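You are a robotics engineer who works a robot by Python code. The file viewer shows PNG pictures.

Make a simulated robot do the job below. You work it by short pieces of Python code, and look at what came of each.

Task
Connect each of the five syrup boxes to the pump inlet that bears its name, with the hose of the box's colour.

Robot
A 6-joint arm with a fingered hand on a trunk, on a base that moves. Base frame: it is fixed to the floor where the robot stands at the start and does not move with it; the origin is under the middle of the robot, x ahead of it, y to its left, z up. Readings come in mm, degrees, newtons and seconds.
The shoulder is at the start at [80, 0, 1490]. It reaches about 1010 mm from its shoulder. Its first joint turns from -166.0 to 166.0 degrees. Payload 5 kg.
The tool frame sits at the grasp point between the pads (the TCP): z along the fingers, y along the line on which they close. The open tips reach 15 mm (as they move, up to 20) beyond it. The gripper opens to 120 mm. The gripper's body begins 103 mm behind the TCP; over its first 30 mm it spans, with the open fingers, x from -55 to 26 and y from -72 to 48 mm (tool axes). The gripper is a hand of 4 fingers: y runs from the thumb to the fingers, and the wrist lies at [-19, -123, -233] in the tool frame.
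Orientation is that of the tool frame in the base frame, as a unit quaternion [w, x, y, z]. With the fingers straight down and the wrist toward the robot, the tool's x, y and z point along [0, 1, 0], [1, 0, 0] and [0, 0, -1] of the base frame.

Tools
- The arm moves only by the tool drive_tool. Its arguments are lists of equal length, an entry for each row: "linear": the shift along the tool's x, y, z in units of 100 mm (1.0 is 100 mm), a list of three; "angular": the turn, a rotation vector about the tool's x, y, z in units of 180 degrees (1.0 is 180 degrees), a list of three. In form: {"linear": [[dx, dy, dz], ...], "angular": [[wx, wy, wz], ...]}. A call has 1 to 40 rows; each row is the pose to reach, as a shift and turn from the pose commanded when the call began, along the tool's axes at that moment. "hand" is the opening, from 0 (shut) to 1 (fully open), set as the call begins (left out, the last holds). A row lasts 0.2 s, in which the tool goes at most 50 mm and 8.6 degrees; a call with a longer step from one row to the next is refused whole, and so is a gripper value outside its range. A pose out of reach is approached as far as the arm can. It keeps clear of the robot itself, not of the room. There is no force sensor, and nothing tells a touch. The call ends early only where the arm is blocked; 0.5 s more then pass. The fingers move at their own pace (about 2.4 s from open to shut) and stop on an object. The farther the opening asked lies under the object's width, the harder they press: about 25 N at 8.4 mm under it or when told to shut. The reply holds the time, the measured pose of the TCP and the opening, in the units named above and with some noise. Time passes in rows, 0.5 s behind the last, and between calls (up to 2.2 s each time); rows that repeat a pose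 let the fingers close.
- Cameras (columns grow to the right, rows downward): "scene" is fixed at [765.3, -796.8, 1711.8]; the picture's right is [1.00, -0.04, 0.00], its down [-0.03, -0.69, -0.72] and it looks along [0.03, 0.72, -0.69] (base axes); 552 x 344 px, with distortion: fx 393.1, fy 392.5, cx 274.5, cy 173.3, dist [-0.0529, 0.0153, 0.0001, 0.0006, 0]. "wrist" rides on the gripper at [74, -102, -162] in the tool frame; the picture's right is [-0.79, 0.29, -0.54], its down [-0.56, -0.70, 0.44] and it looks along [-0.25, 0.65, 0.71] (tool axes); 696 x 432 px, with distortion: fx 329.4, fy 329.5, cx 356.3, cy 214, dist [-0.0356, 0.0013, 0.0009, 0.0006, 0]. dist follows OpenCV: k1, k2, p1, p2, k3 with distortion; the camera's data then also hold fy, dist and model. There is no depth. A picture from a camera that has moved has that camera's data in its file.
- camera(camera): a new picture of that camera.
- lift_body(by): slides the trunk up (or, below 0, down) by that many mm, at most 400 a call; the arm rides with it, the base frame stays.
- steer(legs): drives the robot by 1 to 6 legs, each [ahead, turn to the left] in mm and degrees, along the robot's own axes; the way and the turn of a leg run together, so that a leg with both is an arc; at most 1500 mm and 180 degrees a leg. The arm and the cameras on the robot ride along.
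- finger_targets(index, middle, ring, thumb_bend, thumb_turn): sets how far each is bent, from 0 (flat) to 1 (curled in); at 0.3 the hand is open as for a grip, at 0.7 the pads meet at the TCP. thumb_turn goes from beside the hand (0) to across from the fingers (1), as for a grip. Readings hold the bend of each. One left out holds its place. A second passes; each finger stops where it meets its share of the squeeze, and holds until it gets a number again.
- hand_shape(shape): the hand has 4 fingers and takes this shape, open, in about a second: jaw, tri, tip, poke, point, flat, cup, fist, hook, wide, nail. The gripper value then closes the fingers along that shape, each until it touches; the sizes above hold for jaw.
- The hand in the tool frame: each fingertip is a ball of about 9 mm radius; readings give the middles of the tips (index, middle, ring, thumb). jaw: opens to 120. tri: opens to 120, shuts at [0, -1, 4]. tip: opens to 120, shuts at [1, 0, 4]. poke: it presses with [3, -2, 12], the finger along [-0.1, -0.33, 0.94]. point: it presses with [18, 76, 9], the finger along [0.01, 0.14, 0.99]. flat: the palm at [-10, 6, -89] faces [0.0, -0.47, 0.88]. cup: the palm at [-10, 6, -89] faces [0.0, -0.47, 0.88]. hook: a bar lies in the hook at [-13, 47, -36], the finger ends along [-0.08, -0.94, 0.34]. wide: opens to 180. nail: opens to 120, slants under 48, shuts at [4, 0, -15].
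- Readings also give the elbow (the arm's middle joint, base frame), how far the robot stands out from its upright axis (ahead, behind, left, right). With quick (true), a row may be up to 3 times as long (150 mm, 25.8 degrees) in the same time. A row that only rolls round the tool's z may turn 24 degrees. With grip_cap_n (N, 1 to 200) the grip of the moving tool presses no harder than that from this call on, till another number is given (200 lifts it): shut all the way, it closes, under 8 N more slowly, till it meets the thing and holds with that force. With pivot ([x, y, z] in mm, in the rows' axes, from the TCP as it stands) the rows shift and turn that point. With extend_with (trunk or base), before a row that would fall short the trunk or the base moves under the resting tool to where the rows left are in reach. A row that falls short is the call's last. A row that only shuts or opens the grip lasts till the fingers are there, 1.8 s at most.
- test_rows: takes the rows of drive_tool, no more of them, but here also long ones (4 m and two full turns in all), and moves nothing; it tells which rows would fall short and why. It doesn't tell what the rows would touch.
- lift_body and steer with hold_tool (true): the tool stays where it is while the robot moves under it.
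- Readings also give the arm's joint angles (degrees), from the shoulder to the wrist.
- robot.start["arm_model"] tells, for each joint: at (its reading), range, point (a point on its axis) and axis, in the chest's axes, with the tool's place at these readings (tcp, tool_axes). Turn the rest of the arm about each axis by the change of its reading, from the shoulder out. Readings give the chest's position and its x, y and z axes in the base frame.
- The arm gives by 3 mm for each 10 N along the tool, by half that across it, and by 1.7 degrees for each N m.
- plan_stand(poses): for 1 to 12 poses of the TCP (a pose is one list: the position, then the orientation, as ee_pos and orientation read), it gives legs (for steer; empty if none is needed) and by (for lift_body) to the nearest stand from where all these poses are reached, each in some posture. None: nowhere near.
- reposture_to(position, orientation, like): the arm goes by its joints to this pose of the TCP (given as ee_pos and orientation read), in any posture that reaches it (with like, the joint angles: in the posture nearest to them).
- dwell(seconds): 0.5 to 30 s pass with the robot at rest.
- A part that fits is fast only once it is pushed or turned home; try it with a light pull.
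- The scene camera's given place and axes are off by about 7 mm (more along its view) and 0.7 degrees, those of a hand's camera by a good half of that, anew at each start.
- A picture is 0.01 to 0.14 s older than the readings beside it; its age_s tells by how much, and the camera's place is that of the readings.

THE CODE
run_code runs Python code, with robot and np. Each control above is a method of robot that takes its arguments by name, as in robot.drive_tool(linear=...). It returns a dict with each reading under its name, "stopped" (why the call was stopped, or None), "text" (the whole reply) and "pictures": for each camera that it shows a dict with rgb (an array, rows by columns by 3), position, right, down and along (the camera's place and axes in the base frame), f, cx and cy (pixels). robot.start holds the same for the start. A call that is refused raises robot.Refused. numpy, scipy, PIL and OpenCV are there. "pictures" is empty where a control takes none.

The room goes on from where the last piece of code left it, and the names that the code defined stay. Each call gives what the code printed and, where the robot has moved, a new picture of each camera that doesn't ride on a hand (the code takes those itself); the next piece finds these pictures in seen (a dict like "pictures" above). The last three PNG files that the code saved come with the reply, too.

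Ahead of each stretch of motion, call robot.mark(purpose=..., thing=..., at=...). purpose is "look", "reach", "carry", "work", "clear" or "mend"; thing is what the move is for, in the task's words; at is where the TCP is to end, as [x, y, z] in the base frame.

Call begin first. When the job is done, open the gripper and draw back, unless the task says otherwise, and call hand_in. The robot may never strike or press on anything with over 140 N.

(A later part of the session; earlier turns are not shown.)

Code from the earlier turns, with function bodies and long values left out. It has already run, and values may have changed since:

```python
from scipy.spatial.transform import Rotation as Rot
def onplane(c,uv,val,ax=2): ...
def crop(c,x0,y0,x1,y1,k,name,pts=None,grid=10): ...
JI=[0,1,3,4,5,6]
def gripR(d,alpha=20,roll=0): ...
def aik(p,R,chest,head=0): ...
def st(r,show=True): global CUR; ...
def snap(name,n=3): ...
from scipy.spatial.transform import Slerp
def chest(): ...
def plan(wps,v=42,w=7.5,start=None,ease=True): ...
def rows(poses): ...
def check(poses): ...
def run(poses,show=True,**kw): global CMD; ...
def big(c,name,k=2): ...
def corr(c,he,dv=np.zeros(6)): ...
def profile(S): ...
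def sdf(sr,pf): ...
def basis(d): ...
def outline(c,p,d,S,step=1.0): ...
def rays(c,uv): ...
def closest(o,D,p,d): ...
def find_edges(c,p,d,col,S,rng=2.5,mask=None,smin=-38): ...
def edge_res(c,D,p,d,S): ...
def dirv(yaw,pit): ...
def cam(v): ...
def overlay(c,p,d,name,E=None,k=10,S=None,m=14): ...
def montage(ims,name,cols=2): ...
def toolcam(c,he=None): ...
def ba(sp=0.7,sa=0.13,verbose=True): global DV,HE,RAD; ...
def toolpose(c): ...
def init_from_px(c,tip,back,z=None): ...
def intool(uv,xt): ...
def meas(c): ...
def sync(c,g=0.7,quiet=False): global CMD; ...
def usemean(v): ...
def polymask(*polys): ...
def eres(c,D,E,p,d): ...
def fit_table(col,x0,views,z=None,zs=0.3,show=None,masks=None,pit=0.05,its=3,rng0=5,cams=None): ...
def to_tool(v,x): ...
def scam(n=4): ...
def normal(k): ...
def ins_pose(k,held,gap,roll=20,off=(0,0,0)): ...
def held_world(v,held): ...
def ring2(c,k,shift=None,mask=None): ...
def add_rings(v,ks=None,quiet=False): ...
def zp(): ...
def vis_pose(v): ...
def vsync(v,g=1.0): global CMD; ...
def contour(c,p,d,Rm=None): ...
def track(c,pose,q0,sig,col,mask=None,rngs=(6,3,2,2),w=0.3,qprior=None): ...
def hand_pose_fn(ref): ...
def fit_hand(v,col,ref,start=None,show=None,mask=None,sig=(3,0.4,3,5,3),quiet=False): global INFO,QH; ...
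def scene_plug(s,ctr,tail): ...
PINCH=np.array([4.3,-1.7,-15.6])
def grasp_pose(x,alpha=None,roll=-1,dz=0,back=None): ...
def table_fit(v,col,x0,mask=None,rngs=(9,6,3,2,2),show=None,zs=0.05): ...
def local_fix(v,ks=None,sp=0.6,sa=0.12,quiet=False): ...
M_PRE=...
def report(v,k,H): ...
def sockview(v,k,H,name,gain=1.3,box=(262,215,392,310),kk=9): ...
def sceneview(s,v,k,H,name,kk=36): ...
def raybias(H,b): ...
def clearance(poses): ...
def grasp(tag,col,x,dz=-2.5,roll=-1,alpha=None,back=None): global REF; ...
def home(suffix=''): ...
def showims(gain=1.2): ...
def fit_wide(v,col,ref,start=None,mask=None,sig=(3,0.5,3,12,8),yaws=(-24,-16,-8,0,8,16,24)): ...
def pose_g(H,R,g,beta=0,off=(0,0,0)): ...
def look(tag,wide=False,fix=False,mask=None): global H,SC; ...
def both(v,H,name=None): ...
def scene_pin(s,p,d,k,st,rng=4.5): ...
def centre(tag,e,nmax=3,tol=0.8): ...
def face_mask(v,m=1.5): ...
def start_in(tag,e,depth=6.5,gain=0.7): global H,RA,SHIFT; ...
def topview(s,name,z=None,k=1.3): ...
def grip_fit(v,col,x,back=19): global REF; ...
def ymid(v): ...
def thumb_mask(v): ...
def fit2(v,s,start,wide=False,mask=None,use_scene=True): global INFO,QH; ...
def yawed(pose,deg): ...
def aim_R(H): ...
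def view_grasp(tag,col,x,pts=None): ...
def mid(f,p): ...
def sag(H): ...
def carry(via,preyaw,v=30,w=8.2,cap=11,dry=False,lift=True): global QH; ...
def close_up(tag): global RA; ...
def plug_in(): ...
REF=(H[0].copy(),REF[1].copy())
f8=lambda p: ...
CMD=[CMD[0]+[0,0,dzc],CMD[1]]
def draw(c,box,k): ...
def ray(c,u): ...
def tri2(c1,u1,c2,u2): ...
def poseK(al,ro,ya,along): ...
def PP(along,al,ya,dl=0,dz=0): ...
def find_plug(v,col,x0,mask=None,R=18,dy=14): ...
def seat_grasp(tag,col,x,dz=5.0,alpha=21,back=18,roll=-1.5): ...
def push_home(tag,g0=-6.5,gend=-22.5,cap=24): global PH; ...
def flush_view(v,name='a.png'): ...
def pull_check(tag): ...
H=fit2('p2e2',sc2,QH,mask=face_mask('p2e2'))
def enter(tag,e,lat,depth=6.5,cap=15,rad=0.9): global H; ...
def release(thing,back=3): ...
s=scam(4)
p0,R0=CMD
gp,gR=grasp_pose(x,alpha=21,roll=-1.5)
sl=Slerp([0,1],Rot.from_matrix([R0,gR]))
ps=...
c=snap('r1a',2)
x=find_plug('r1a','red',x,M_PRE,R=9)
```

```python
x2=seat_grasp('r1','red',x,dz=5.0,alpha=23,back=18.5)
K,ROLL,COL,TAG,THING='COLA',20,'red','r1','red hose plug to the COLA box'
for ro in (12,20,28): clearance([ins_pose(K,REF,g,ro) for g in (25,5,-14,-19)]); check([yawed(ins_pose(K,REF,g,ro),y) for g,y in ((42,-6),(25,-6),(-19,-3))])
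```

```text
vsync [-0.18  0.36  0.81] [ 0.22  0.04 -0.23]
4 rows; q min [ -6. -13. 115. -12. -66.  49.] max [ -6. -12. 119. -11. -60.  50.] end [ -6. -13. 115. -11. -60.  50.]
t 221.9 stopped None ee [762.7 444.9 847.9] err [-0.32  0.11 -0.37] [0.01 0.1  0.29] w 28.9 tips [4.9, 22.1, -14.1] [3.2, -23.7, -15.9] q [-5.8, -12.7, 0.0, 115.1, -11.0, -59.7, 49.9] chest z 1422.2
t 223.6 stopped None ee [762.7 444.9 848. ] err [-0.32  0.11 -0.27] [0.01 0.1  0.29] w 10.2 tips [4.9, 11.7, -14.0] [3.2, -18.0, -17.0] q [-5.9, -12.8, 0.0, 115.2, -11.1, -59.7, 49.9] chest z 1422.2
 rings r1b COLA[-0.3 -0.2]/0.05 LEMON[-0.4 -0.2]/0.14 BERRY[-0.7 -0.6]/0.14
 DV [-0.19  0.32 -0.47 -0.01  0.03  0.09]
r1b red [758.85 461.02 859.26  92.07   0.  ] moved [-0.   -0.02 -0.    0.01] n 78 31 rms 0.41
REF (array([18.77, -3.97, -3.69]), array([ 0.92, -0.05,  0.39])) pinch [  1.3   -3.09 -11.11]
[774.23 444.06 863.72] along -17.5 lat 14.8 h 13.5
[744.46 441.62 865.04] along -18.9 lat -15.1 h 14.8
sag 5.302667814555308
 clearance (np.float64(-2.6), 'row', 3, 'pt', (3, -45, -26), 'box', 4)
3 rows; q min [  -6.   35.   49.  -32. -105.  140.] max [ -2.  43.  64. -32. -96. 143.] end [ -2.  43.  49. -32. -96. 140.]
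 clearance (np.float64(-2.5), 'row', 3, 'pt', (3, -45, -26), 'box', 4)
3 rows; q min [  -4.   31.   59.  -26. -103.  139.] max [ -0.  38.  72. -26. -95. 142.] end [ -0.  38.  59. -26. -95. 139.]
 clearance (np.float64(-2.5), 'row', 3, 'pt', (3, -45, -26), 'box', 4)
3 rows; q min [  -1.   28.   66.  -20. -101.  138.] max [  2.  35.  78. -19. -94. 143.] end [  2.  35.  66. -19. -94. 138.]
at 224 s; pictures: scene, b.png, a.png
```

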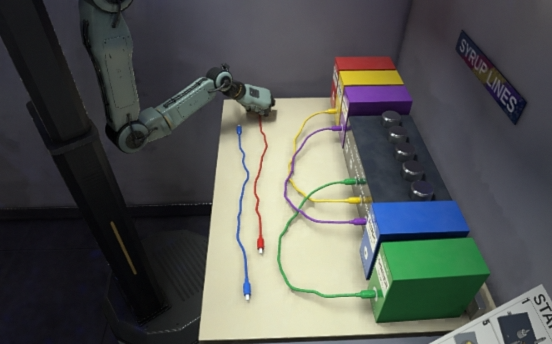

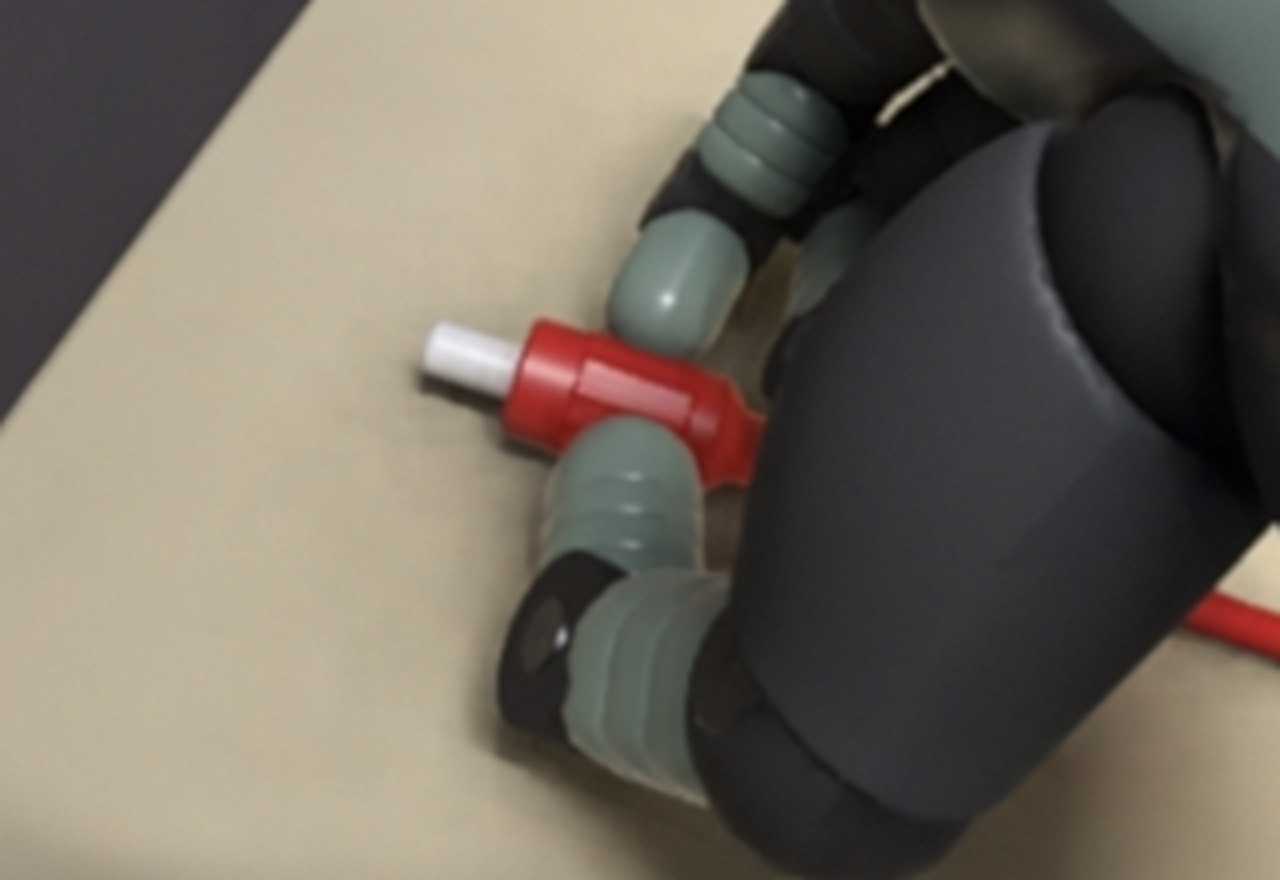

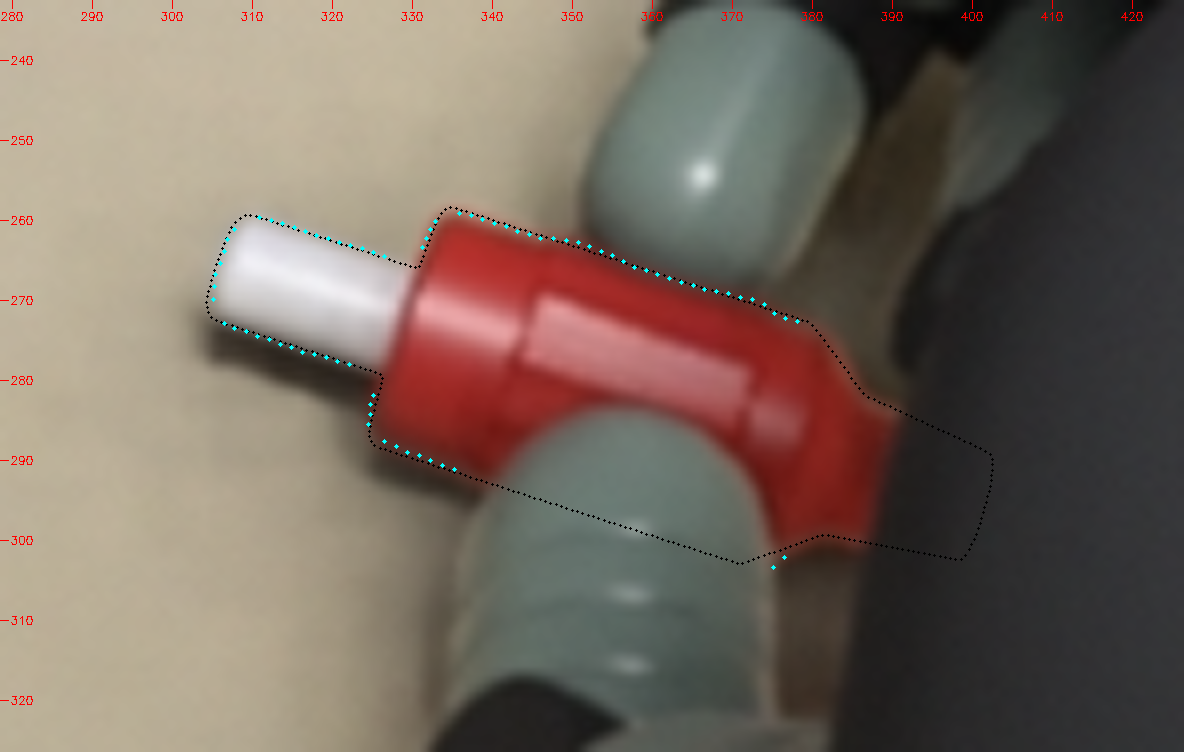

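```python
def line_up(via,preyaw):
    ps=carry(via,preyaw,dry=True); t=robot.test_rows(**rows(ps))['text']
    if 'every row is in reach' not in t: print(t); return None
    if not carry(via,preyaw): return None
    Hc=H; e=close_up(TAG+'d'); print('sag',round(sag(H),1),INFO['sd'].round(2))
    montage([sockview(TAG+'d',K,H,None,gain=1.0,box=(280,222,360,300),kk=11),both(TAG+'d',H)[1]],'a.png'); return e
vsync('r1b',0.7)
p0,R0=CMD; pe,Re=yawed(ins_pose(K,REF,42,ROLL),-4); print(pe)
via=[mid(0.15,[775,450,892]),mid(0.62,[860,456,915])]
e=line_up(via,-4)
```

```text
vsync [-0.09  0.36  0.35] [0.06 0.02 0.16]
[968.57 448.52 893.24]
16 rows; q min [ -13.  -13.   69.  -31. -103.   50.] max [ -3.  33. 120. -11. -60. 140.] end [  -3.   33.   69.  -26. -101.  140.]
 clearance (np.float64(38.8), 'row', 12, 'pt', (3, -45, -26), 'box', 4)
16 rows; q min [ -13.  -13.   69.  -31. -103.   50.] max [ -3.  33. 120. -11. -60. 140.] end [  -3.   33.   69.  -26. -101.  140.]
 clearance (np.float64(38.8), 'row', 12, 'pt', (3, -45, -26), 'box', 4)
t 227.3 stopped None ee [984.6 449.2 892.7] err [-0.97  0.95 -0.54] [0.16 0.2  0.32] w 9.3 tips [4.9, 11.7, -14.0] [3.2, -18.0, -17.0] q [-2.5, 32.5, 0.0, 69.3, -26.1, -100.9, 139.5] chest z 1422.2
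 r1c n 78 rms 0.31 scene row 95.75 vs 96.29 contrast 78 -> q [-0.26  0.14  0.74  1.55 -0.37]
 r1c tip rel socket (in,left,up) [-24.78  -2.84  -0.45] yaw,pitch [-5.17 -0.31]
vsync [ 0.34 -0.16  0.45] [0.04 0.12 0.41]
 sag 6.1
 plug yaw -5.2 pitch -0.3 hand turns 4.1 -0.3
t 229.6 stopped None ee [1007.4  448.4  893.4] err [ 1.29 -0.07 -0.59] [-0.08 -0.11 -0.43] w 8.6 tips [4.9, 11.7, -14.0] [3.6, -17.7, -16.3] q [-1.1, 34.1, 0.0, 66.5, -25.9, -97.2, 135.5] chest z 1424.1
 r1d n 80 rms 0.28 scene row 94.78 vs 95.60 contrast 77 -> q [ 1.09 -0.36  0.95  1.36 -3.85]
 r1d tip rel socket (in,left,up) [-2.27 -0.45  1.6 ] yaw,pitch [-2.45  3.42]
sag 6.4 [0.33 0.55 0.93 1.57 2.47]
 scene px tip,socket [332.07  94.9 ] [332.61  95.19]
at 230 s; pictures: scene, a.png
```

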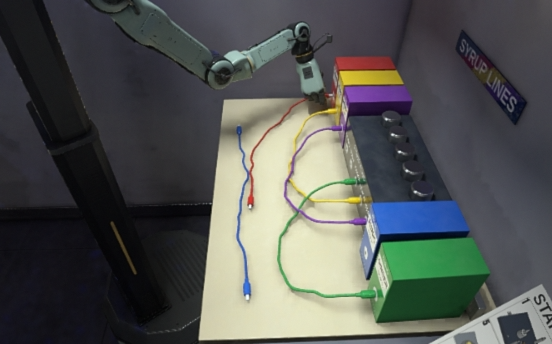

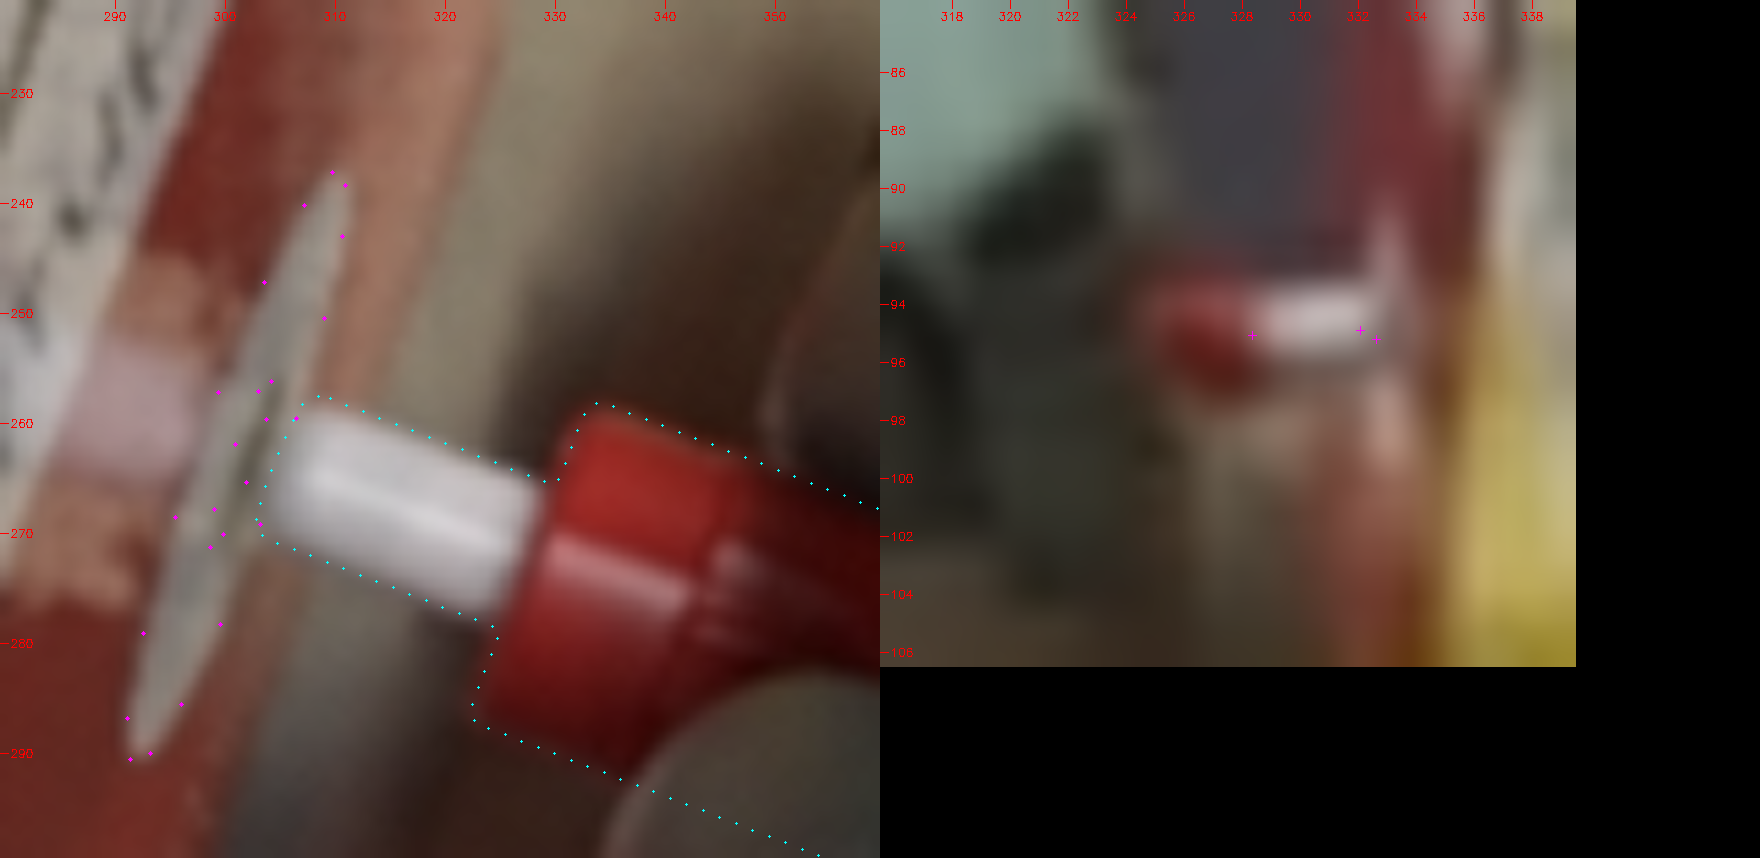

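```python
e,ok=enter('r1e',e,(0.4,-1.1))
if ok: push_home('r1')
```

```text
t 232.8 stopped None ee [1015.1  448.3  893.8] err [ 0.31  0.62 -0.79] [-0.08 -0.11 -0.43] w 9.3 tips [4.9, 11.7, -14.0] [3.2, -18.1, -16.5] q [-0.7, 35.1, 0.0, 64.7, -25.9, -96.4, 135.5] chest z 1424.1
 trunk [-0.0002, 0.0, 1.0]
 r1e n 59 rms 0.33 scene row 0.00 vs 0.00 contrast 0 -> q [ 0.09 -0.13  1.33  1.48 -0.66]
 r1e n 59 rms 0.33 scene row 0.00 vs 0.00 contrast 0 -> q [ 0.06 -0.13  1.31  1.53 -0.51]
 r1e n 60 rms 0.32 scene row 0.00 vs 0.00 contrast 0 -> q [ 0.02 -0.14  1.3   1.61 -0.37]
 r1e n 60 rms 0.32 scene row 0.00 vs 0.00 contrast 0 -> q [ 0.09 -0.02  1.53  1.74 -0.47]
 r1e tip rel socket (in,left,up) [ 4.04 -0.53 -0.67] yaw,pitch [-1.71  0.12]
 slip 1.0 sd 0.43
 pinch off [ 0.01  0.43 -0.73] cmd off [-27.5    0.53   0.36]
t 234.5 stopped None ee [1026.6  449.1  895.5] err [-4.17  0.85 -0.03] [-0.13 -0.14  0.03] w 7.5 tips [5.5, 12.9, -13.8] [1.6, -16.3, -15.5] q [-0.3, 38.2, 0.0, 59.2, -26.0, -95.6, 138.9] chest z 1423.0
 trunk [-0.0011, 0.0001, 1.0]
at 234 s; pictures: scene, b.png, a.png
```

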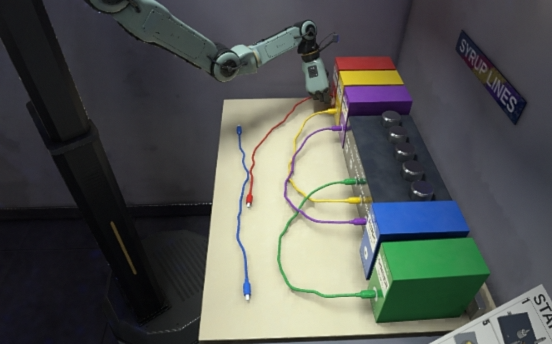

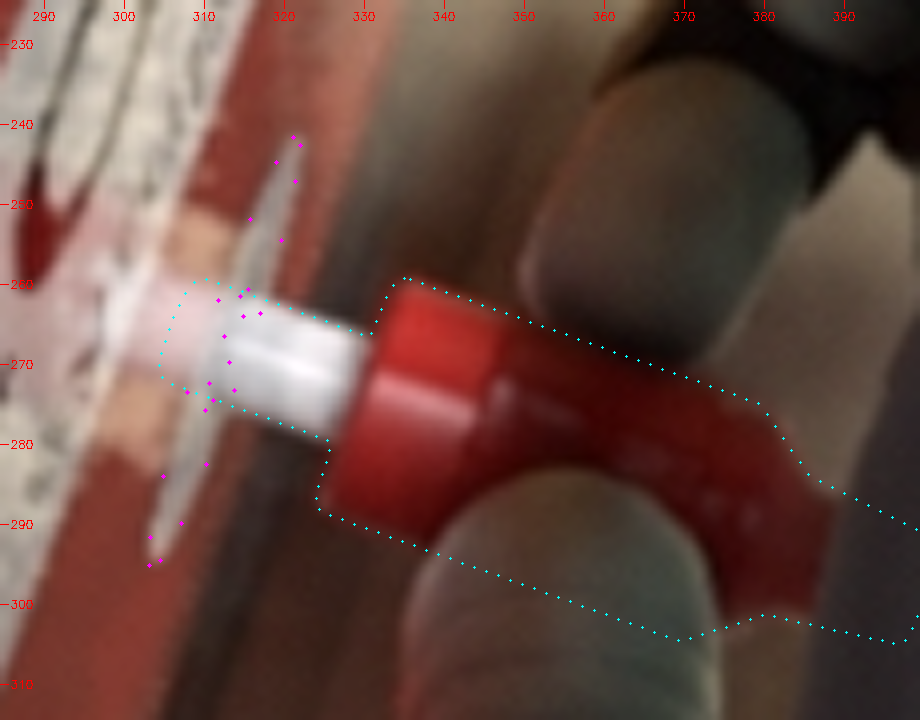

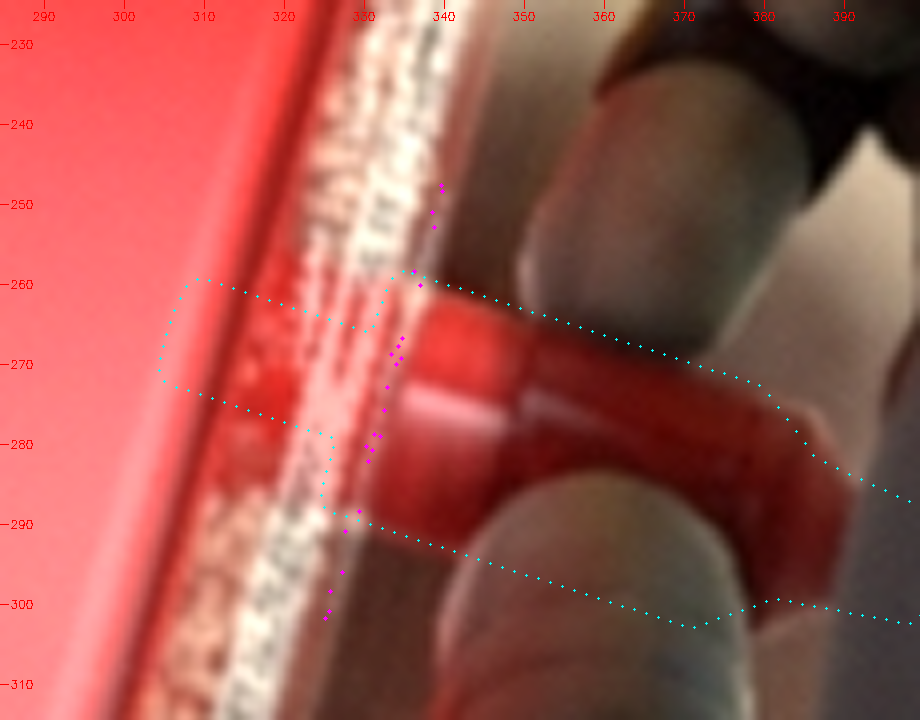

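```python
def pull_check(tag,gend=-10):
    r=run([PH(-18,1,.8,.4),PH(-14,1,.4,.3),PH(gend,1,0,.3)],grip_cap_n=5); print(' trunk',r['chest axes'][2]); flush_view(tag+'g')
pull_check('r1')
s=scam(4); crop(s,220,150,290,225,12,'b.png',grid=5)
```

```text
t 235.5 stopped None ee [1019.8  447.7  896.4] err [1.55 0.45 1.07] [-0.   -0.37 -0.1 ] w 7.8 tips [5.3, 12.1, -14.1] [4.2, -18.3, -15.0] q [-0.7, 36.7, 0.0, 62.1, -26.1, -96.7, 138.8] chest z 1422.7
 trunk [0.0007, 0.0, 1.0]
at 235 s; pictures: scene, a.png, b.png
```

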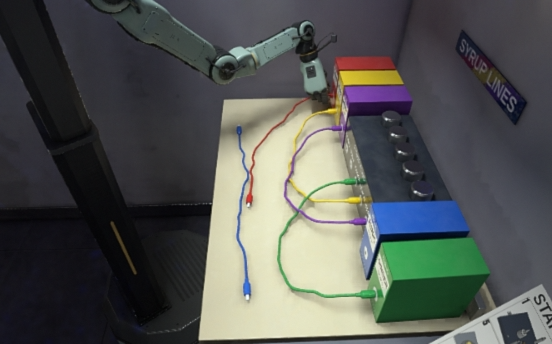

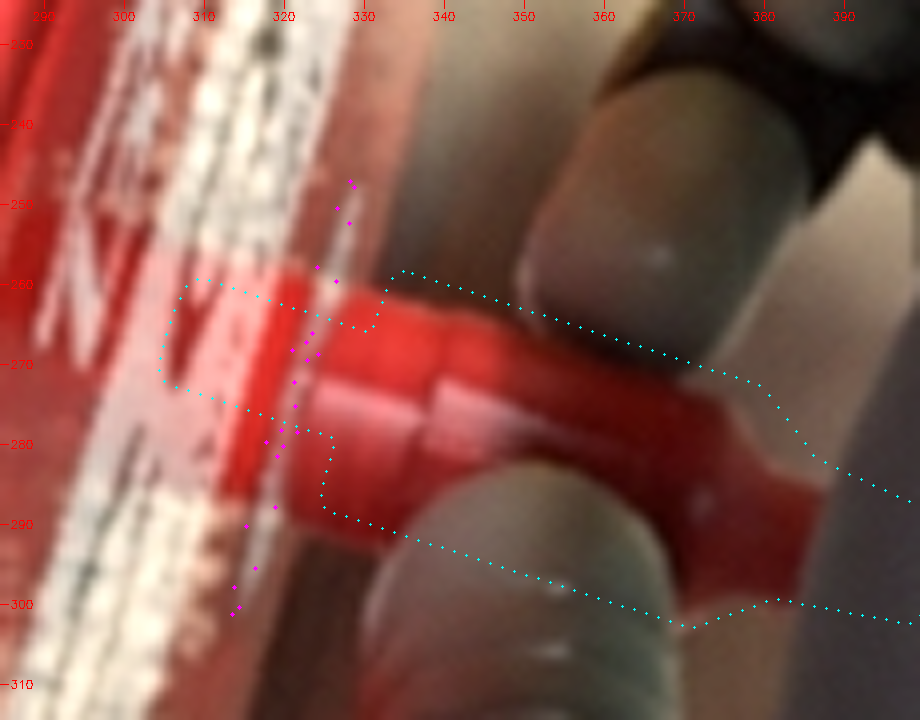

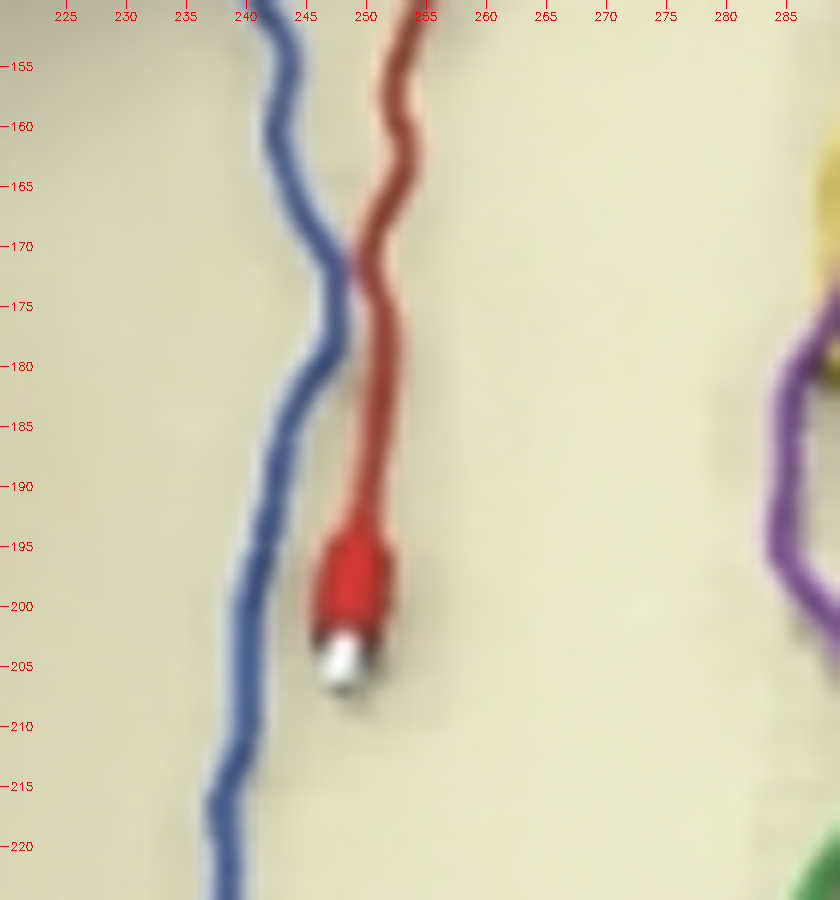

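```python
x=scene_plug(s,(249,199),(250.2,190)); print(x)
for u in ((241.7,194),(240.2,199),(240,205)): 
    P=onplane(s,u,853.7); d=dirv(x[3],0); print(P,(P-x[:3])@d,(P-x[:3])@np.cross(d,[0,0,1.]))
ch,hd=chest()
for dzc in (0,40,80):
  for al,ro in ((21,-1.5),(21,-6),(21,6),(15,-1.5)):
    gp,gR=grasp_pose(x,alpha=al,roll=ro,dz=6); print(dzc,al,ro,[aik(gp+[0,0,h],gR,ch+[0,0,dzc],hd)[1][JI].round() for h in (0,30)])
print(robot.start['arm_model'])
```

```text
[721.54 -40.03 859.26 -95.49   0.  ]
[701.03   1.24 853.7 ] -39.11349440748043 24.3591225253764
[696.79 -18.82 853.7 ] -18.745399493721052 26.664288041411517
[696.49 -42.46 853.7 ] 4.814111110715133 24.704998932577826
0 21 -1.5 [array([  45.,   10.,   91.,  -30., -136.,  166.]), array([  45.,   11.,   95.,  -33., -140.,  162.])]
0 21 -6 [array([  45.,   12.,   86.,  -31., -138.,  165.]), array([  45.,   13.,   91.,  -34., -142.,  161.])]
0 21 6 [array([  45.,    7.,   98.,  -27., -132.,  169.]), array([  45.,    8.,  102.,  -30., -137.,  165.])]
0 15 -1.5 [array([  48.,   11.,   91.,  -26., -137.,  163.]), array([  48.,   12.,   96.,  -28., -142.,  160.])]
40 21 -1.5 [array([  45.,   10.,   84.,  -27., -130.,  171.]), array([  45.,   10.,   89.,  -29., -135.,  167.])]
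40 21 -6 [array([  45.,   13.,   79.,  -28., -132.,  170.]), array([  45.,   12.,   84.,  -30., -136.,  166.])]
40 21 6 [array([  45.,    7.,   91.,  -25., -127.,  172.]), array([  45.,    7.,   96.,  -27., -131.,  170.])]
40 15 -1.5 [array([  48.,   11.,   85.,  -23., -131.,  167.]), array([  48.,   11.,   90.,  -25., -136.,  164.])]
80 21 -1.5 [array([  45.,   11.,   77.,  -24., -124.,  174.]), array([  45.,   10.,   82.,  -26., -129.,  172.])]
80 21 -6 [array([  45.,   13.,   71.,  -25., -126.,  174.]), array([  45.,   13.,   77.,  -27., -130.,  171.])]
80 21 6 [array([  45.,    7.,   84.,  -23., -120.,  176.]), array([  45.,    7.,   90.,  -24., -125.,  173.])]
80 15 -1.5 [array([  48.,   11.,   78.,  -21., -125.,  170.]), array([  48.,   11.,   83.,  -22., -130.,  168.])]
{'at': [53.61, 47.36, 0.0, 76.71, 29.35, -98.72, -42.42], 'range': [[-164.0, 164.0], [-66.0, 124.0], [0.0, 0.0], [2.0, 147.0], [-164.0, 164.0], [-115.0, 115.0], [-172.0, 172.0]], 'point': [[79.9, 0.3, 105.1], [79.9, 0.3, 0.1], [133.2, -72.1, -82.6], [273.1, -262.0, -247.2], [339.4, -351.9, -218.3], [453.0, -506.0, -88.8], [495.2, -506.0, -144.7]], 'axis': [[0.0001, -0.0002, -1.0], [-0.805, -0.5933, 0.0], [0.0, 0.0, 0.0], [-0.805, -0.5933, 0.0], [0.4914, -0.6667, 0.5604], [-0.5387, -0.7383, -0.4059], [0.6019, -0.0002, -0.7986]], 'slides': [False, False, False, False, False, False, False], 'tcp': [576.0, -486.6, -321.7], 'tool_axes': [[0.0, 1.0, -0.0003], [1.0, 0.0, 0.0001], [0.0001, -0.0003, -1.0]]}
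at 235 s; pictures: none, as the robot has not moved
```

```python
xr=x.copy(); REFn=REF
def worst(poses,ch,hd):
    out=[]
    for p,R in poses:
        s_=aik(p,R,np.array(ch,float),hd)
        if not s_: return None
        out.append(s_[1][JI])
    return np.array(out)
def margin(poses,ch,hd):
    q=worst(poses,ch,hd)
    if q is None: return -99
    return min(115-np.abs(q[:,4]).max(),172-np.abs(q[:,5]).max(),q[:,2].min()-30,140-q[:,2].max(),np.abs(q[:,4]).min()-10)
def G(x,ro=-1.5,al=21,hs=(0,28)): 
    gp,gR=grasp_pose(np.array(x,float),alpha=al,roll=ro,dz=6); return [(gp+[0,0,h],gR) for h in hs]
def I(k,ro,py): return [yawed(ins_pose(k,REFn,42,ro),py),yawed(ins_pose(k,REFn,25,ro),py),yawed(ins_pose(k,REFn,-19,ro),-3)]
T={'redG':G(xr),'pCOLA':I('pCOLA',10,6),'blueG':G([716,-332,zp(),-88,0]),'TONIC':I('TONIC',5,6),'blueF':G([730,200,zp(),90,0]),'pTONIC':I('pTONIC',10,-6)}
for hd_ in (34,):
  for cz in (1423,1490,1555):
    print('chest z',cz,'heading',hd_,' margins: red near grasp / pCOLA')
    for bx in (346,280,220,160,100):
        print(bx,[(by,int(margin(T['redG'],(bx,by,cz),hd_)),int(margin(T['pCOLA'],(bx,by,cz),hd_))) for by in (-50,20,105,180,250,320)])
print({k:int(margin(v,ch,hd)) for k,v in T.items()})
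print(robot.plan_stand(poses=[list(map(float,p))+list(map(float,np.roll(Rot.from_matrix(R).as_quat(),1))) for p,R in T['redG']+T['pCOLA']])['text'])
```

```text
chest z 1423 heading 34  margins: red near grasp / pCOLA
346 [(-50, -32, 16), (20, -30, 19), (105, -25, 23), (180, -19, 27), (250, -13, 32), (320, -7, 36)]
280 [(-50, -28, 21), (20, -26, 24), (105, -22, 28), (180, -16, 31), (250, -11, 35), (320, -4, 30)]
220 [(-50, -22, 10), (20, -21, 17), (105, -17, 20), (180, -12, 19), (250, -6, 14), (320, 0, 4)]
160 [(-50, -13, -99), (20, -12, -99), (105, -8, -99), (180, -7, -99), (250, -99, -99), (320, -99, -99)]
100 [(-50, -99, -99), (20, -99, -99), (105, -99, -99), (180, -99, -99), (250, -99, -99), (320, -99, -99)]
chest z 1490 heading 34  margins: red near grasp / pCOLA
346 [(-50, -21, 25), (20, -19, 28), (105, -15, 33), (180, -10, 37), (250, -4, 41), (320, 1, 37)]
280 [(-50, -17, 20), (20, -15, 26), (105, -12, 29), (180, -7, 28), (250, -1, 24), (320, 5, 16)]
220 [(-50, -10, -99), (20, -9, -4), (105, -7, 1), (180, -4, 0), (250, -99, -99), (320, -99, -99)]
160 [(-50, -99, -99), (20, -99, -99), (105, -99, -99), (180, -99, -99), (250, -99, -99), (320, -99, -99)]
100 [(-50, -99, -99), (20, -99, -99), (105, -99, -99), (180, -99, -99), (250, -99, -99), (320, -99, -99)]
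chest z 1555 heading 34  margins: red near grasp / pCOLA
346 [(-50, -10, 26), (20, -8, 32), (105, -7, 34), (180, 0, 33), (250, 5, 29), (320, 7, 22)]
280 [(-50, -4, -3), (20, -3, 7), (105, -7, 11), (180, -5, 10), (250, -14, 3), (320, -99, -99)]
220 [(-50, -99, -99), (20, -99, -99), (105, -99, -99), (180, -99, -99), (250, -99, -99), (320, -99, -99)]
160 [(-50, -99, -99), (20, -99, -99), (105, -99, -99), (180, -99, -99), (250, -99, -99), (320, -99, -99)]
100 [(-50, -99, -99), (20, -99, -99), (105, -99, -99), (180, -99, -99), (250, -99, -99), (320, -99, -99)]
{'redG': -24, 'pCOLA': 23, 'blueG': 3, 'TONIC': 42, 'blueF': 10, 'pTONIC': 14}
legs: [[0.0, 26.6], [167.7, 0.0], [0.0, -26.6]]
by: 100.0
at 235 s; pictures: scene
```

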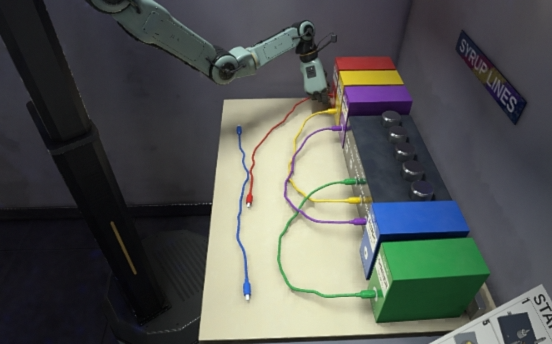

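```python
for cz in (1520,1555):
  for dy in (0,8,15):
    for al,ro in ((21,0),(21,6),(21,12),(27,6),(14,6)):
        xx=xr.copy(); xx[3]+=dy; q=worst(G(xx,ro,al,(0,15,30)),(ch[0],ch[1],cz),hd)
        print(cz,'dyaw',dy,'al',al,'ro',ro,None if q is None else (q[0].round(),q[1,4:].round(),q[2,4:].round()))
```

```text
1520 dyaw 0 al 21 ro 0 (array([  45.,   11.,   75.,  -23., -120.,  176.]), array([-123.,  175.]), array([-125.,  173.]))
1520 dyaw 0 al 21 ro 6 (array([  45.,    7.,   81.,  -22., -118.,  177.]), array([-120.,  176.]), array([-122.,  175.]))
1520 dyaw 0 al 21 ro 12 (array([  46.,    4.,   87.,  -21., -114.,  178.]), array([-116.,  177.]), array([-119.,  176.]))
1520 dyaw 0 al 27 ro 6 (array([  43.,    7.,   79.,  -26., -117., -178.]), array([-119., -179.]), array([-121.,  179.]))
1520 dyaw 0 al 14 ro 6 (array([  49.,    7.,   83.,  -18., -119.,  172.]), array([-121.,  171.]), array([-124.,  170.]))
1520 dyaw 8 al 21 ro 0 (array([  43.,    8.,   78.,  -27., -119.,  169.]), array([-121.,  168.]), array([-123.,  166.]))
1520 dyaw 8 al 21 ro 6 (array([  44.,    4.,   84.,  -26., -116.,  170.]), array([-118.,  169.]), array([-120.,  168.]))
1520 dyaw 8 al 21 ro 12 (array([  45.,    1.,   90.,  -24., -112.,  171.]), array([-114.,  170.]), array([-116.,  169.]))
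1520 dyaw 8 al 27 ro 6 (array([  41.,    4.,   83.,  -29., -114.,  175.]), array([-117.,  174.]), array([-119.,  172.]))
1520 dyaw 8 al 14 ro 6 (array([  47.,    5.,   86.,  -21., -117.,  164.]), array([-119.,  163.]), array([-122.,  162.]))
1520 dyaw 15 al 21 ro 0 (array([  42.,    5.,   82.,  -30., -117.,  163.]), array([-119.,  162.]), array([-121.,  160.]))
1520 dyaw 15 al 21 ro 6 (array([  43.,    2.,   87.,  -28., -113.,  164.]), array([-116.,  163.]), array([-118.,  161.]))
1520 dyaw 15 al 21 ro 12 (array([  44.,   -1.,   92.,  -26., -109.,  165.]), array([-112.,  164.]), array([-114.,  163.]))
1520 dyaw 15 al 27 ro 6 (array([  40.,    1.,   86.,  -32., -112.,  170.]), array([-114.,  168.]), array([-116.,  167.]))
1520 dyaw 15 al 14 ro 6 (array([  46.,    3.,   88.,  -24., -115.,  158.]), array([-117.,  157.]), array([-120.,  156.]))
1555 dyaw 0 al 21 ro 0 (array([  45.,   12.,   67.,  -22., -114.,  179.]), array([-117.,  178.]), array([-120.,  176.]))
1555 dyaw 0 al 21 ro 6 (array([  45.,    8.,   74.,  -21., -112.,  180.]), array([-114.,  179.]), array([-117.,  177.]))
1555 dyaw 0 al 21 ro 12 (array([  46.,    4.,   80.,  -20., -108., -179.]), array([-111.,  180.]), array([-113.,  179.]))
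1555 dyaw 0 al 27 ro 6 (array([  43.,    9.,   71.,  -25., -111., -175.]), array([-114., -176.]), array([-116., -178.]))
1555 dyaw 0 al 14 ro 6 (array([  49.,    8.,   76.,  -17., -113.,  174.]), array([-115.,  173.]), array([-118.,  172.]))
1555 dyaw 8 al 21 ro 0 (array([  43.,    9.,   71.,  -26., -113.,  172.]), array([-115.,  171.]), array([-118.,  170.]))
1555 dyaw 8 al 21 ro 6 (array([  44.,    5.,   77.,  -25., -110.,  173.]), array([-112.,  172.]), array([-115.,  171.]))
1555 dyaw 8 al 21 ro 12 (array([  45.,    2.,   83.,  -23., -106.,  174.]), array([-109.,  173.]), array([-111.,  172.]))
1555 dyaw 8 al 27 ro 6 (array([  41.,    5.,   75.,  -28., -109.,  178.]), array([-111.,  177.]), array([-114.,  176.]))
1555 dyaw 8 al 14 ro 6 (array([  47.,    6.,   79.,  -20., -111.,  167.]), array([-114.,  166.]), array([-116.,  165.]))
1555 dyaw 15 al 21 ro 0 (array([  42.,    6.,   74.,  -29., -111.,  167.]), array([-113.,  165.]), array([-116.,  164.]))
1555 dyaw 15 al 21 ro 6 (array([  43.,    3.,   80.,  -27., -108.,  167.]), array([-110.,  166.]), array([-113.,  165.]))
1555 dyaw 15 al 21 ro 12 (array([  44.,   -1.,   86.,  -25., -104.,  168.]), array([-106.,  167.]), array([-109.,  165.]))
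1555 dyaw 15 al 27 ro 6 (array([  40.,    3.,   79.,  -31., -107.,  173.]), array([-109.,  172.]), array([-111.,  170.]))
1555 dyaw 15 al 14 ro 6 (array([  46.,    3.,   81.,  -23., -110.,  161.]), array([-112.,  160.]), array([-114.,  159.]))
at 235 s; pictures: none, as the robot has not moved
```

```python
r=release('red hose plug',back=1.5)
z0=CUR['chest position'][2]; print(CUR['trunk travel left (down, up)'])
r=robot.lift_body(by=float(min(134,CUR['trunk travel left (down, up)'][1]-2))); st(r,False); print(r['ee_pos'],r['chest position'],r['stopped'],r['trunk travel left (down, up)'])
CMD=[CMD[0]+[0,0,r['chest position'][2]-z0],CMD[1]]; print(CMD[0])
s=scam(4); x=scene_plug(s,(249,199),(250.2,190)); crop(s,220,150,290,225,12,'b.png',grid=5)
xs=x.copy(); xs[3]+=11; gp,gR=grasp_pose(xs,alpha=20,roll=0,dz=6); gp=gp+(x[:3]-19*dirv(x[3],0))-(xs[:3]-19*dirv(xs[3],0))
xs2=x.copy(); xs2[3]+=16; pR=gripR(dirv(xs2[3],0),20,6); pp=gp+gR@PINCH-pR@PINCH+[0,0,29]
p0,R0=CMD; sl=Slerp([0,1],Rot.from_matrix([R0,pR]))
ps=plan([(np.array([915,340,1020.]),sl(.18).as_matrix()),(np.array([770,70,925.]),sl(.7).as_matrix()),(pp,pR)],v=46,w=8.3)
q=check(ps); print(q.round()); clearance(ps); check([(gp,gR)]); print(robot.test_rows(**rows(ps+[(gp+[0,0,12],gR),(gp,gR)]))['text'][:400])
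```

```text
t 237.0 stopped None ee [995.3 446.9 932.4] err [-1.45 -0.32 -0.93] [-0.02 -0.39  0.01] w 31.9 tips [3.1, 24.7, -15.5] [3.3, -26.8, -15.6] q [-1.9, 34.2, 0.0, 72.7, -26.9, -104.6, 136.2] chest z 1422.8
[-702.0, 138.0]
[996.7, 448.7, 1065.7] [347.4, 107.4, 1556.5] None [-836.0, 4.0]
[ 996.75  447.22 1067.03]
14 rows; q min [  -1.   -0.   77.  -28. -117.  137.] max [  43.   31.  100.  -27. -107.  163.] end [  43.    3.   86.  -28. -112.  163.]
[[  -1.   31.   77.  -27. -107.  137.]
 [  -0.   26.   82.  -27. -110.  139.]
 [   1.   22.   87.  -28. -112.  141.]
 [   3.   18.   91.  -28. -114.  143.]
 [   5.   14.   94.  -28. -116.  146.]
 [   8.   11.   96.  -28. -117.  148.]
 [  11.    8.   98.  -28. -117.  150.]
 [  15.    5.   99.  -28. -117.  151.]
 [  20.    3.  100.  -28. -117.  152.]
 [  24.    1.   99.  -28. -116.  153.]
 [  30.   -0.   97.  -28. -114.  155.]
 [  35.    0.   93.  -28. -114.  158.]
 [  41.    2.   88.  -28. -113.  162.]
 [  43.    3.   86.  -28. -112.  163.]]
 clearance (np.float64(45.1), 'row', 13, 'pt', (3, -45, -26), 'box', 6)
1 rows; q min [  43.    9.   71.  -27. -112.  170.] max [  43.    9.   71.  -27. -112.  170.] end [  43.    9.   71.  -27. -112.  170.]
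would fall short: row 6, 7, 8, 9 (row 6: joint 5 at its end (1 is at the shoulder); short by 22.0 mm and 3.0 degrees; another posture of the arm reaches the last pose; with extend_with the robot looks for a place from which the rows are in reach)
fingertips at the last pose, as now bent (base frame): [[695.0, -21.0, 863.0], [721.0, 8.0, 897.0], [724.0, 33.0, 899.0], [744.0, -16.0, 864.0]]
at 239 s; pictures: scene, b.png
```

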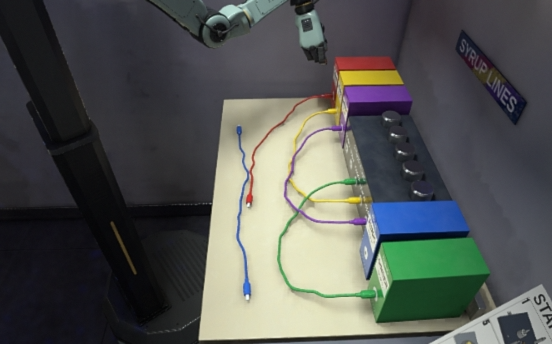

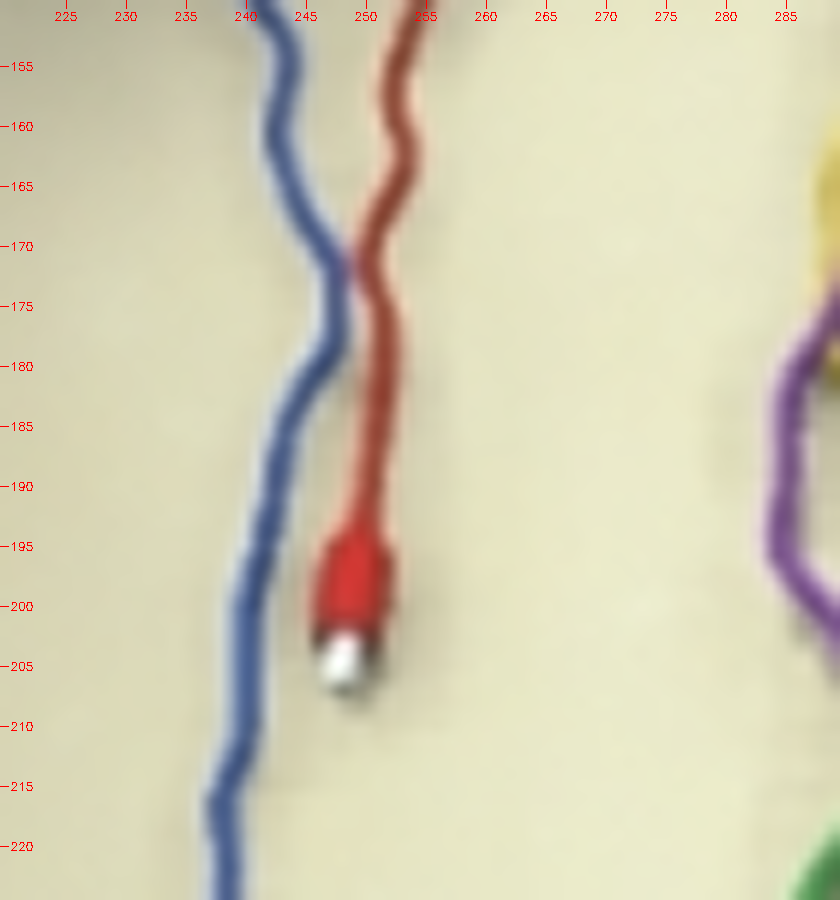

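```python
ps=plan([(np.array([930,345,985.]),sl(.13).as_matrix()),(np.array([790,100,912.]),sl(.58).as_matrix()),(pp,pR)],v=46,w=8.3)
q=check(ps); print(q[:,4].round()); clearance(ps); t=robot.test_rows(**rows(ps+[(gp+[0,0,12],gR),(gp,gR)]))['text']; print(t[:300])
print('tips z',[round((p+R@np.array([3,-26,-16]))[2]) for p,R in ps],[round((p+R@np.array([3,25,-15]))[2]) for p,R in ps])
if 'every row is in reach' in t and np.abs(q[:,4]).max()<113.5:
    robot.mark(purpose='reach',thing='red hose plug',at=gp.round().tolist())
    r=run(ps,hand=0.25,grip_cap_n=25)
    c=snap('r2a',2); local_fix('r2a'); big(c,'c.png')
    x=find_plug('r2a','red',x,M_PRE,R=9)
```

```text
15 rows; q min [  -1.   -0.   75.  -28. -112.  137.] max [  43.   32.   96.  -27. -105.  163.] end [  43.    3.   86.  -28. -112.  163.]
[-105. -105. -105. -106. -107. -108. -109. -110. -110. -110. -110. -111. -111. -112. -112.]
 clearance (np.float64(45.1), 'row', 14, 'pt', (3, -45, -26), 'box', 6)
every row is in reach
fingertips at the last pose, as now bent (base frame): [[695.0, -21.0, 863.0], [721.0, 8.0, 897.0], [724.0, 33.0, 899.0], [744.0, -16.0, 864.0]]
tips z [1074, 1047, 1024, 1005, 990, 978, 967, 958, 948, 938, 928, 918, 909, 900, 897] [1056, 1030, 1006, 988, 974, 963, 953, 944, 935, 926, 917, 909, 901, 893, 890]
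t 242.6 stopped None ee [722.3 -22.7 877. ] err [-1.29 -0.31 -1.04] [ 0.17 -0.14 -0.43] w 30.2 tips [3.6, 24.6, -14.8] [2.1, -24.6, -15.9] q [43.0, 2.2, 0.0, 86.0, -27.2, -112.0, 163.8] chest z 1556.6
 rings r2a 
r2a red [720.4  -36.72 859.26 -95.81   0.  ] moved [ 0.01 -0.   -0.    0.02] n 84 31 rms 0.28
at 243 s; pictures: scene, c.png, a.png
```

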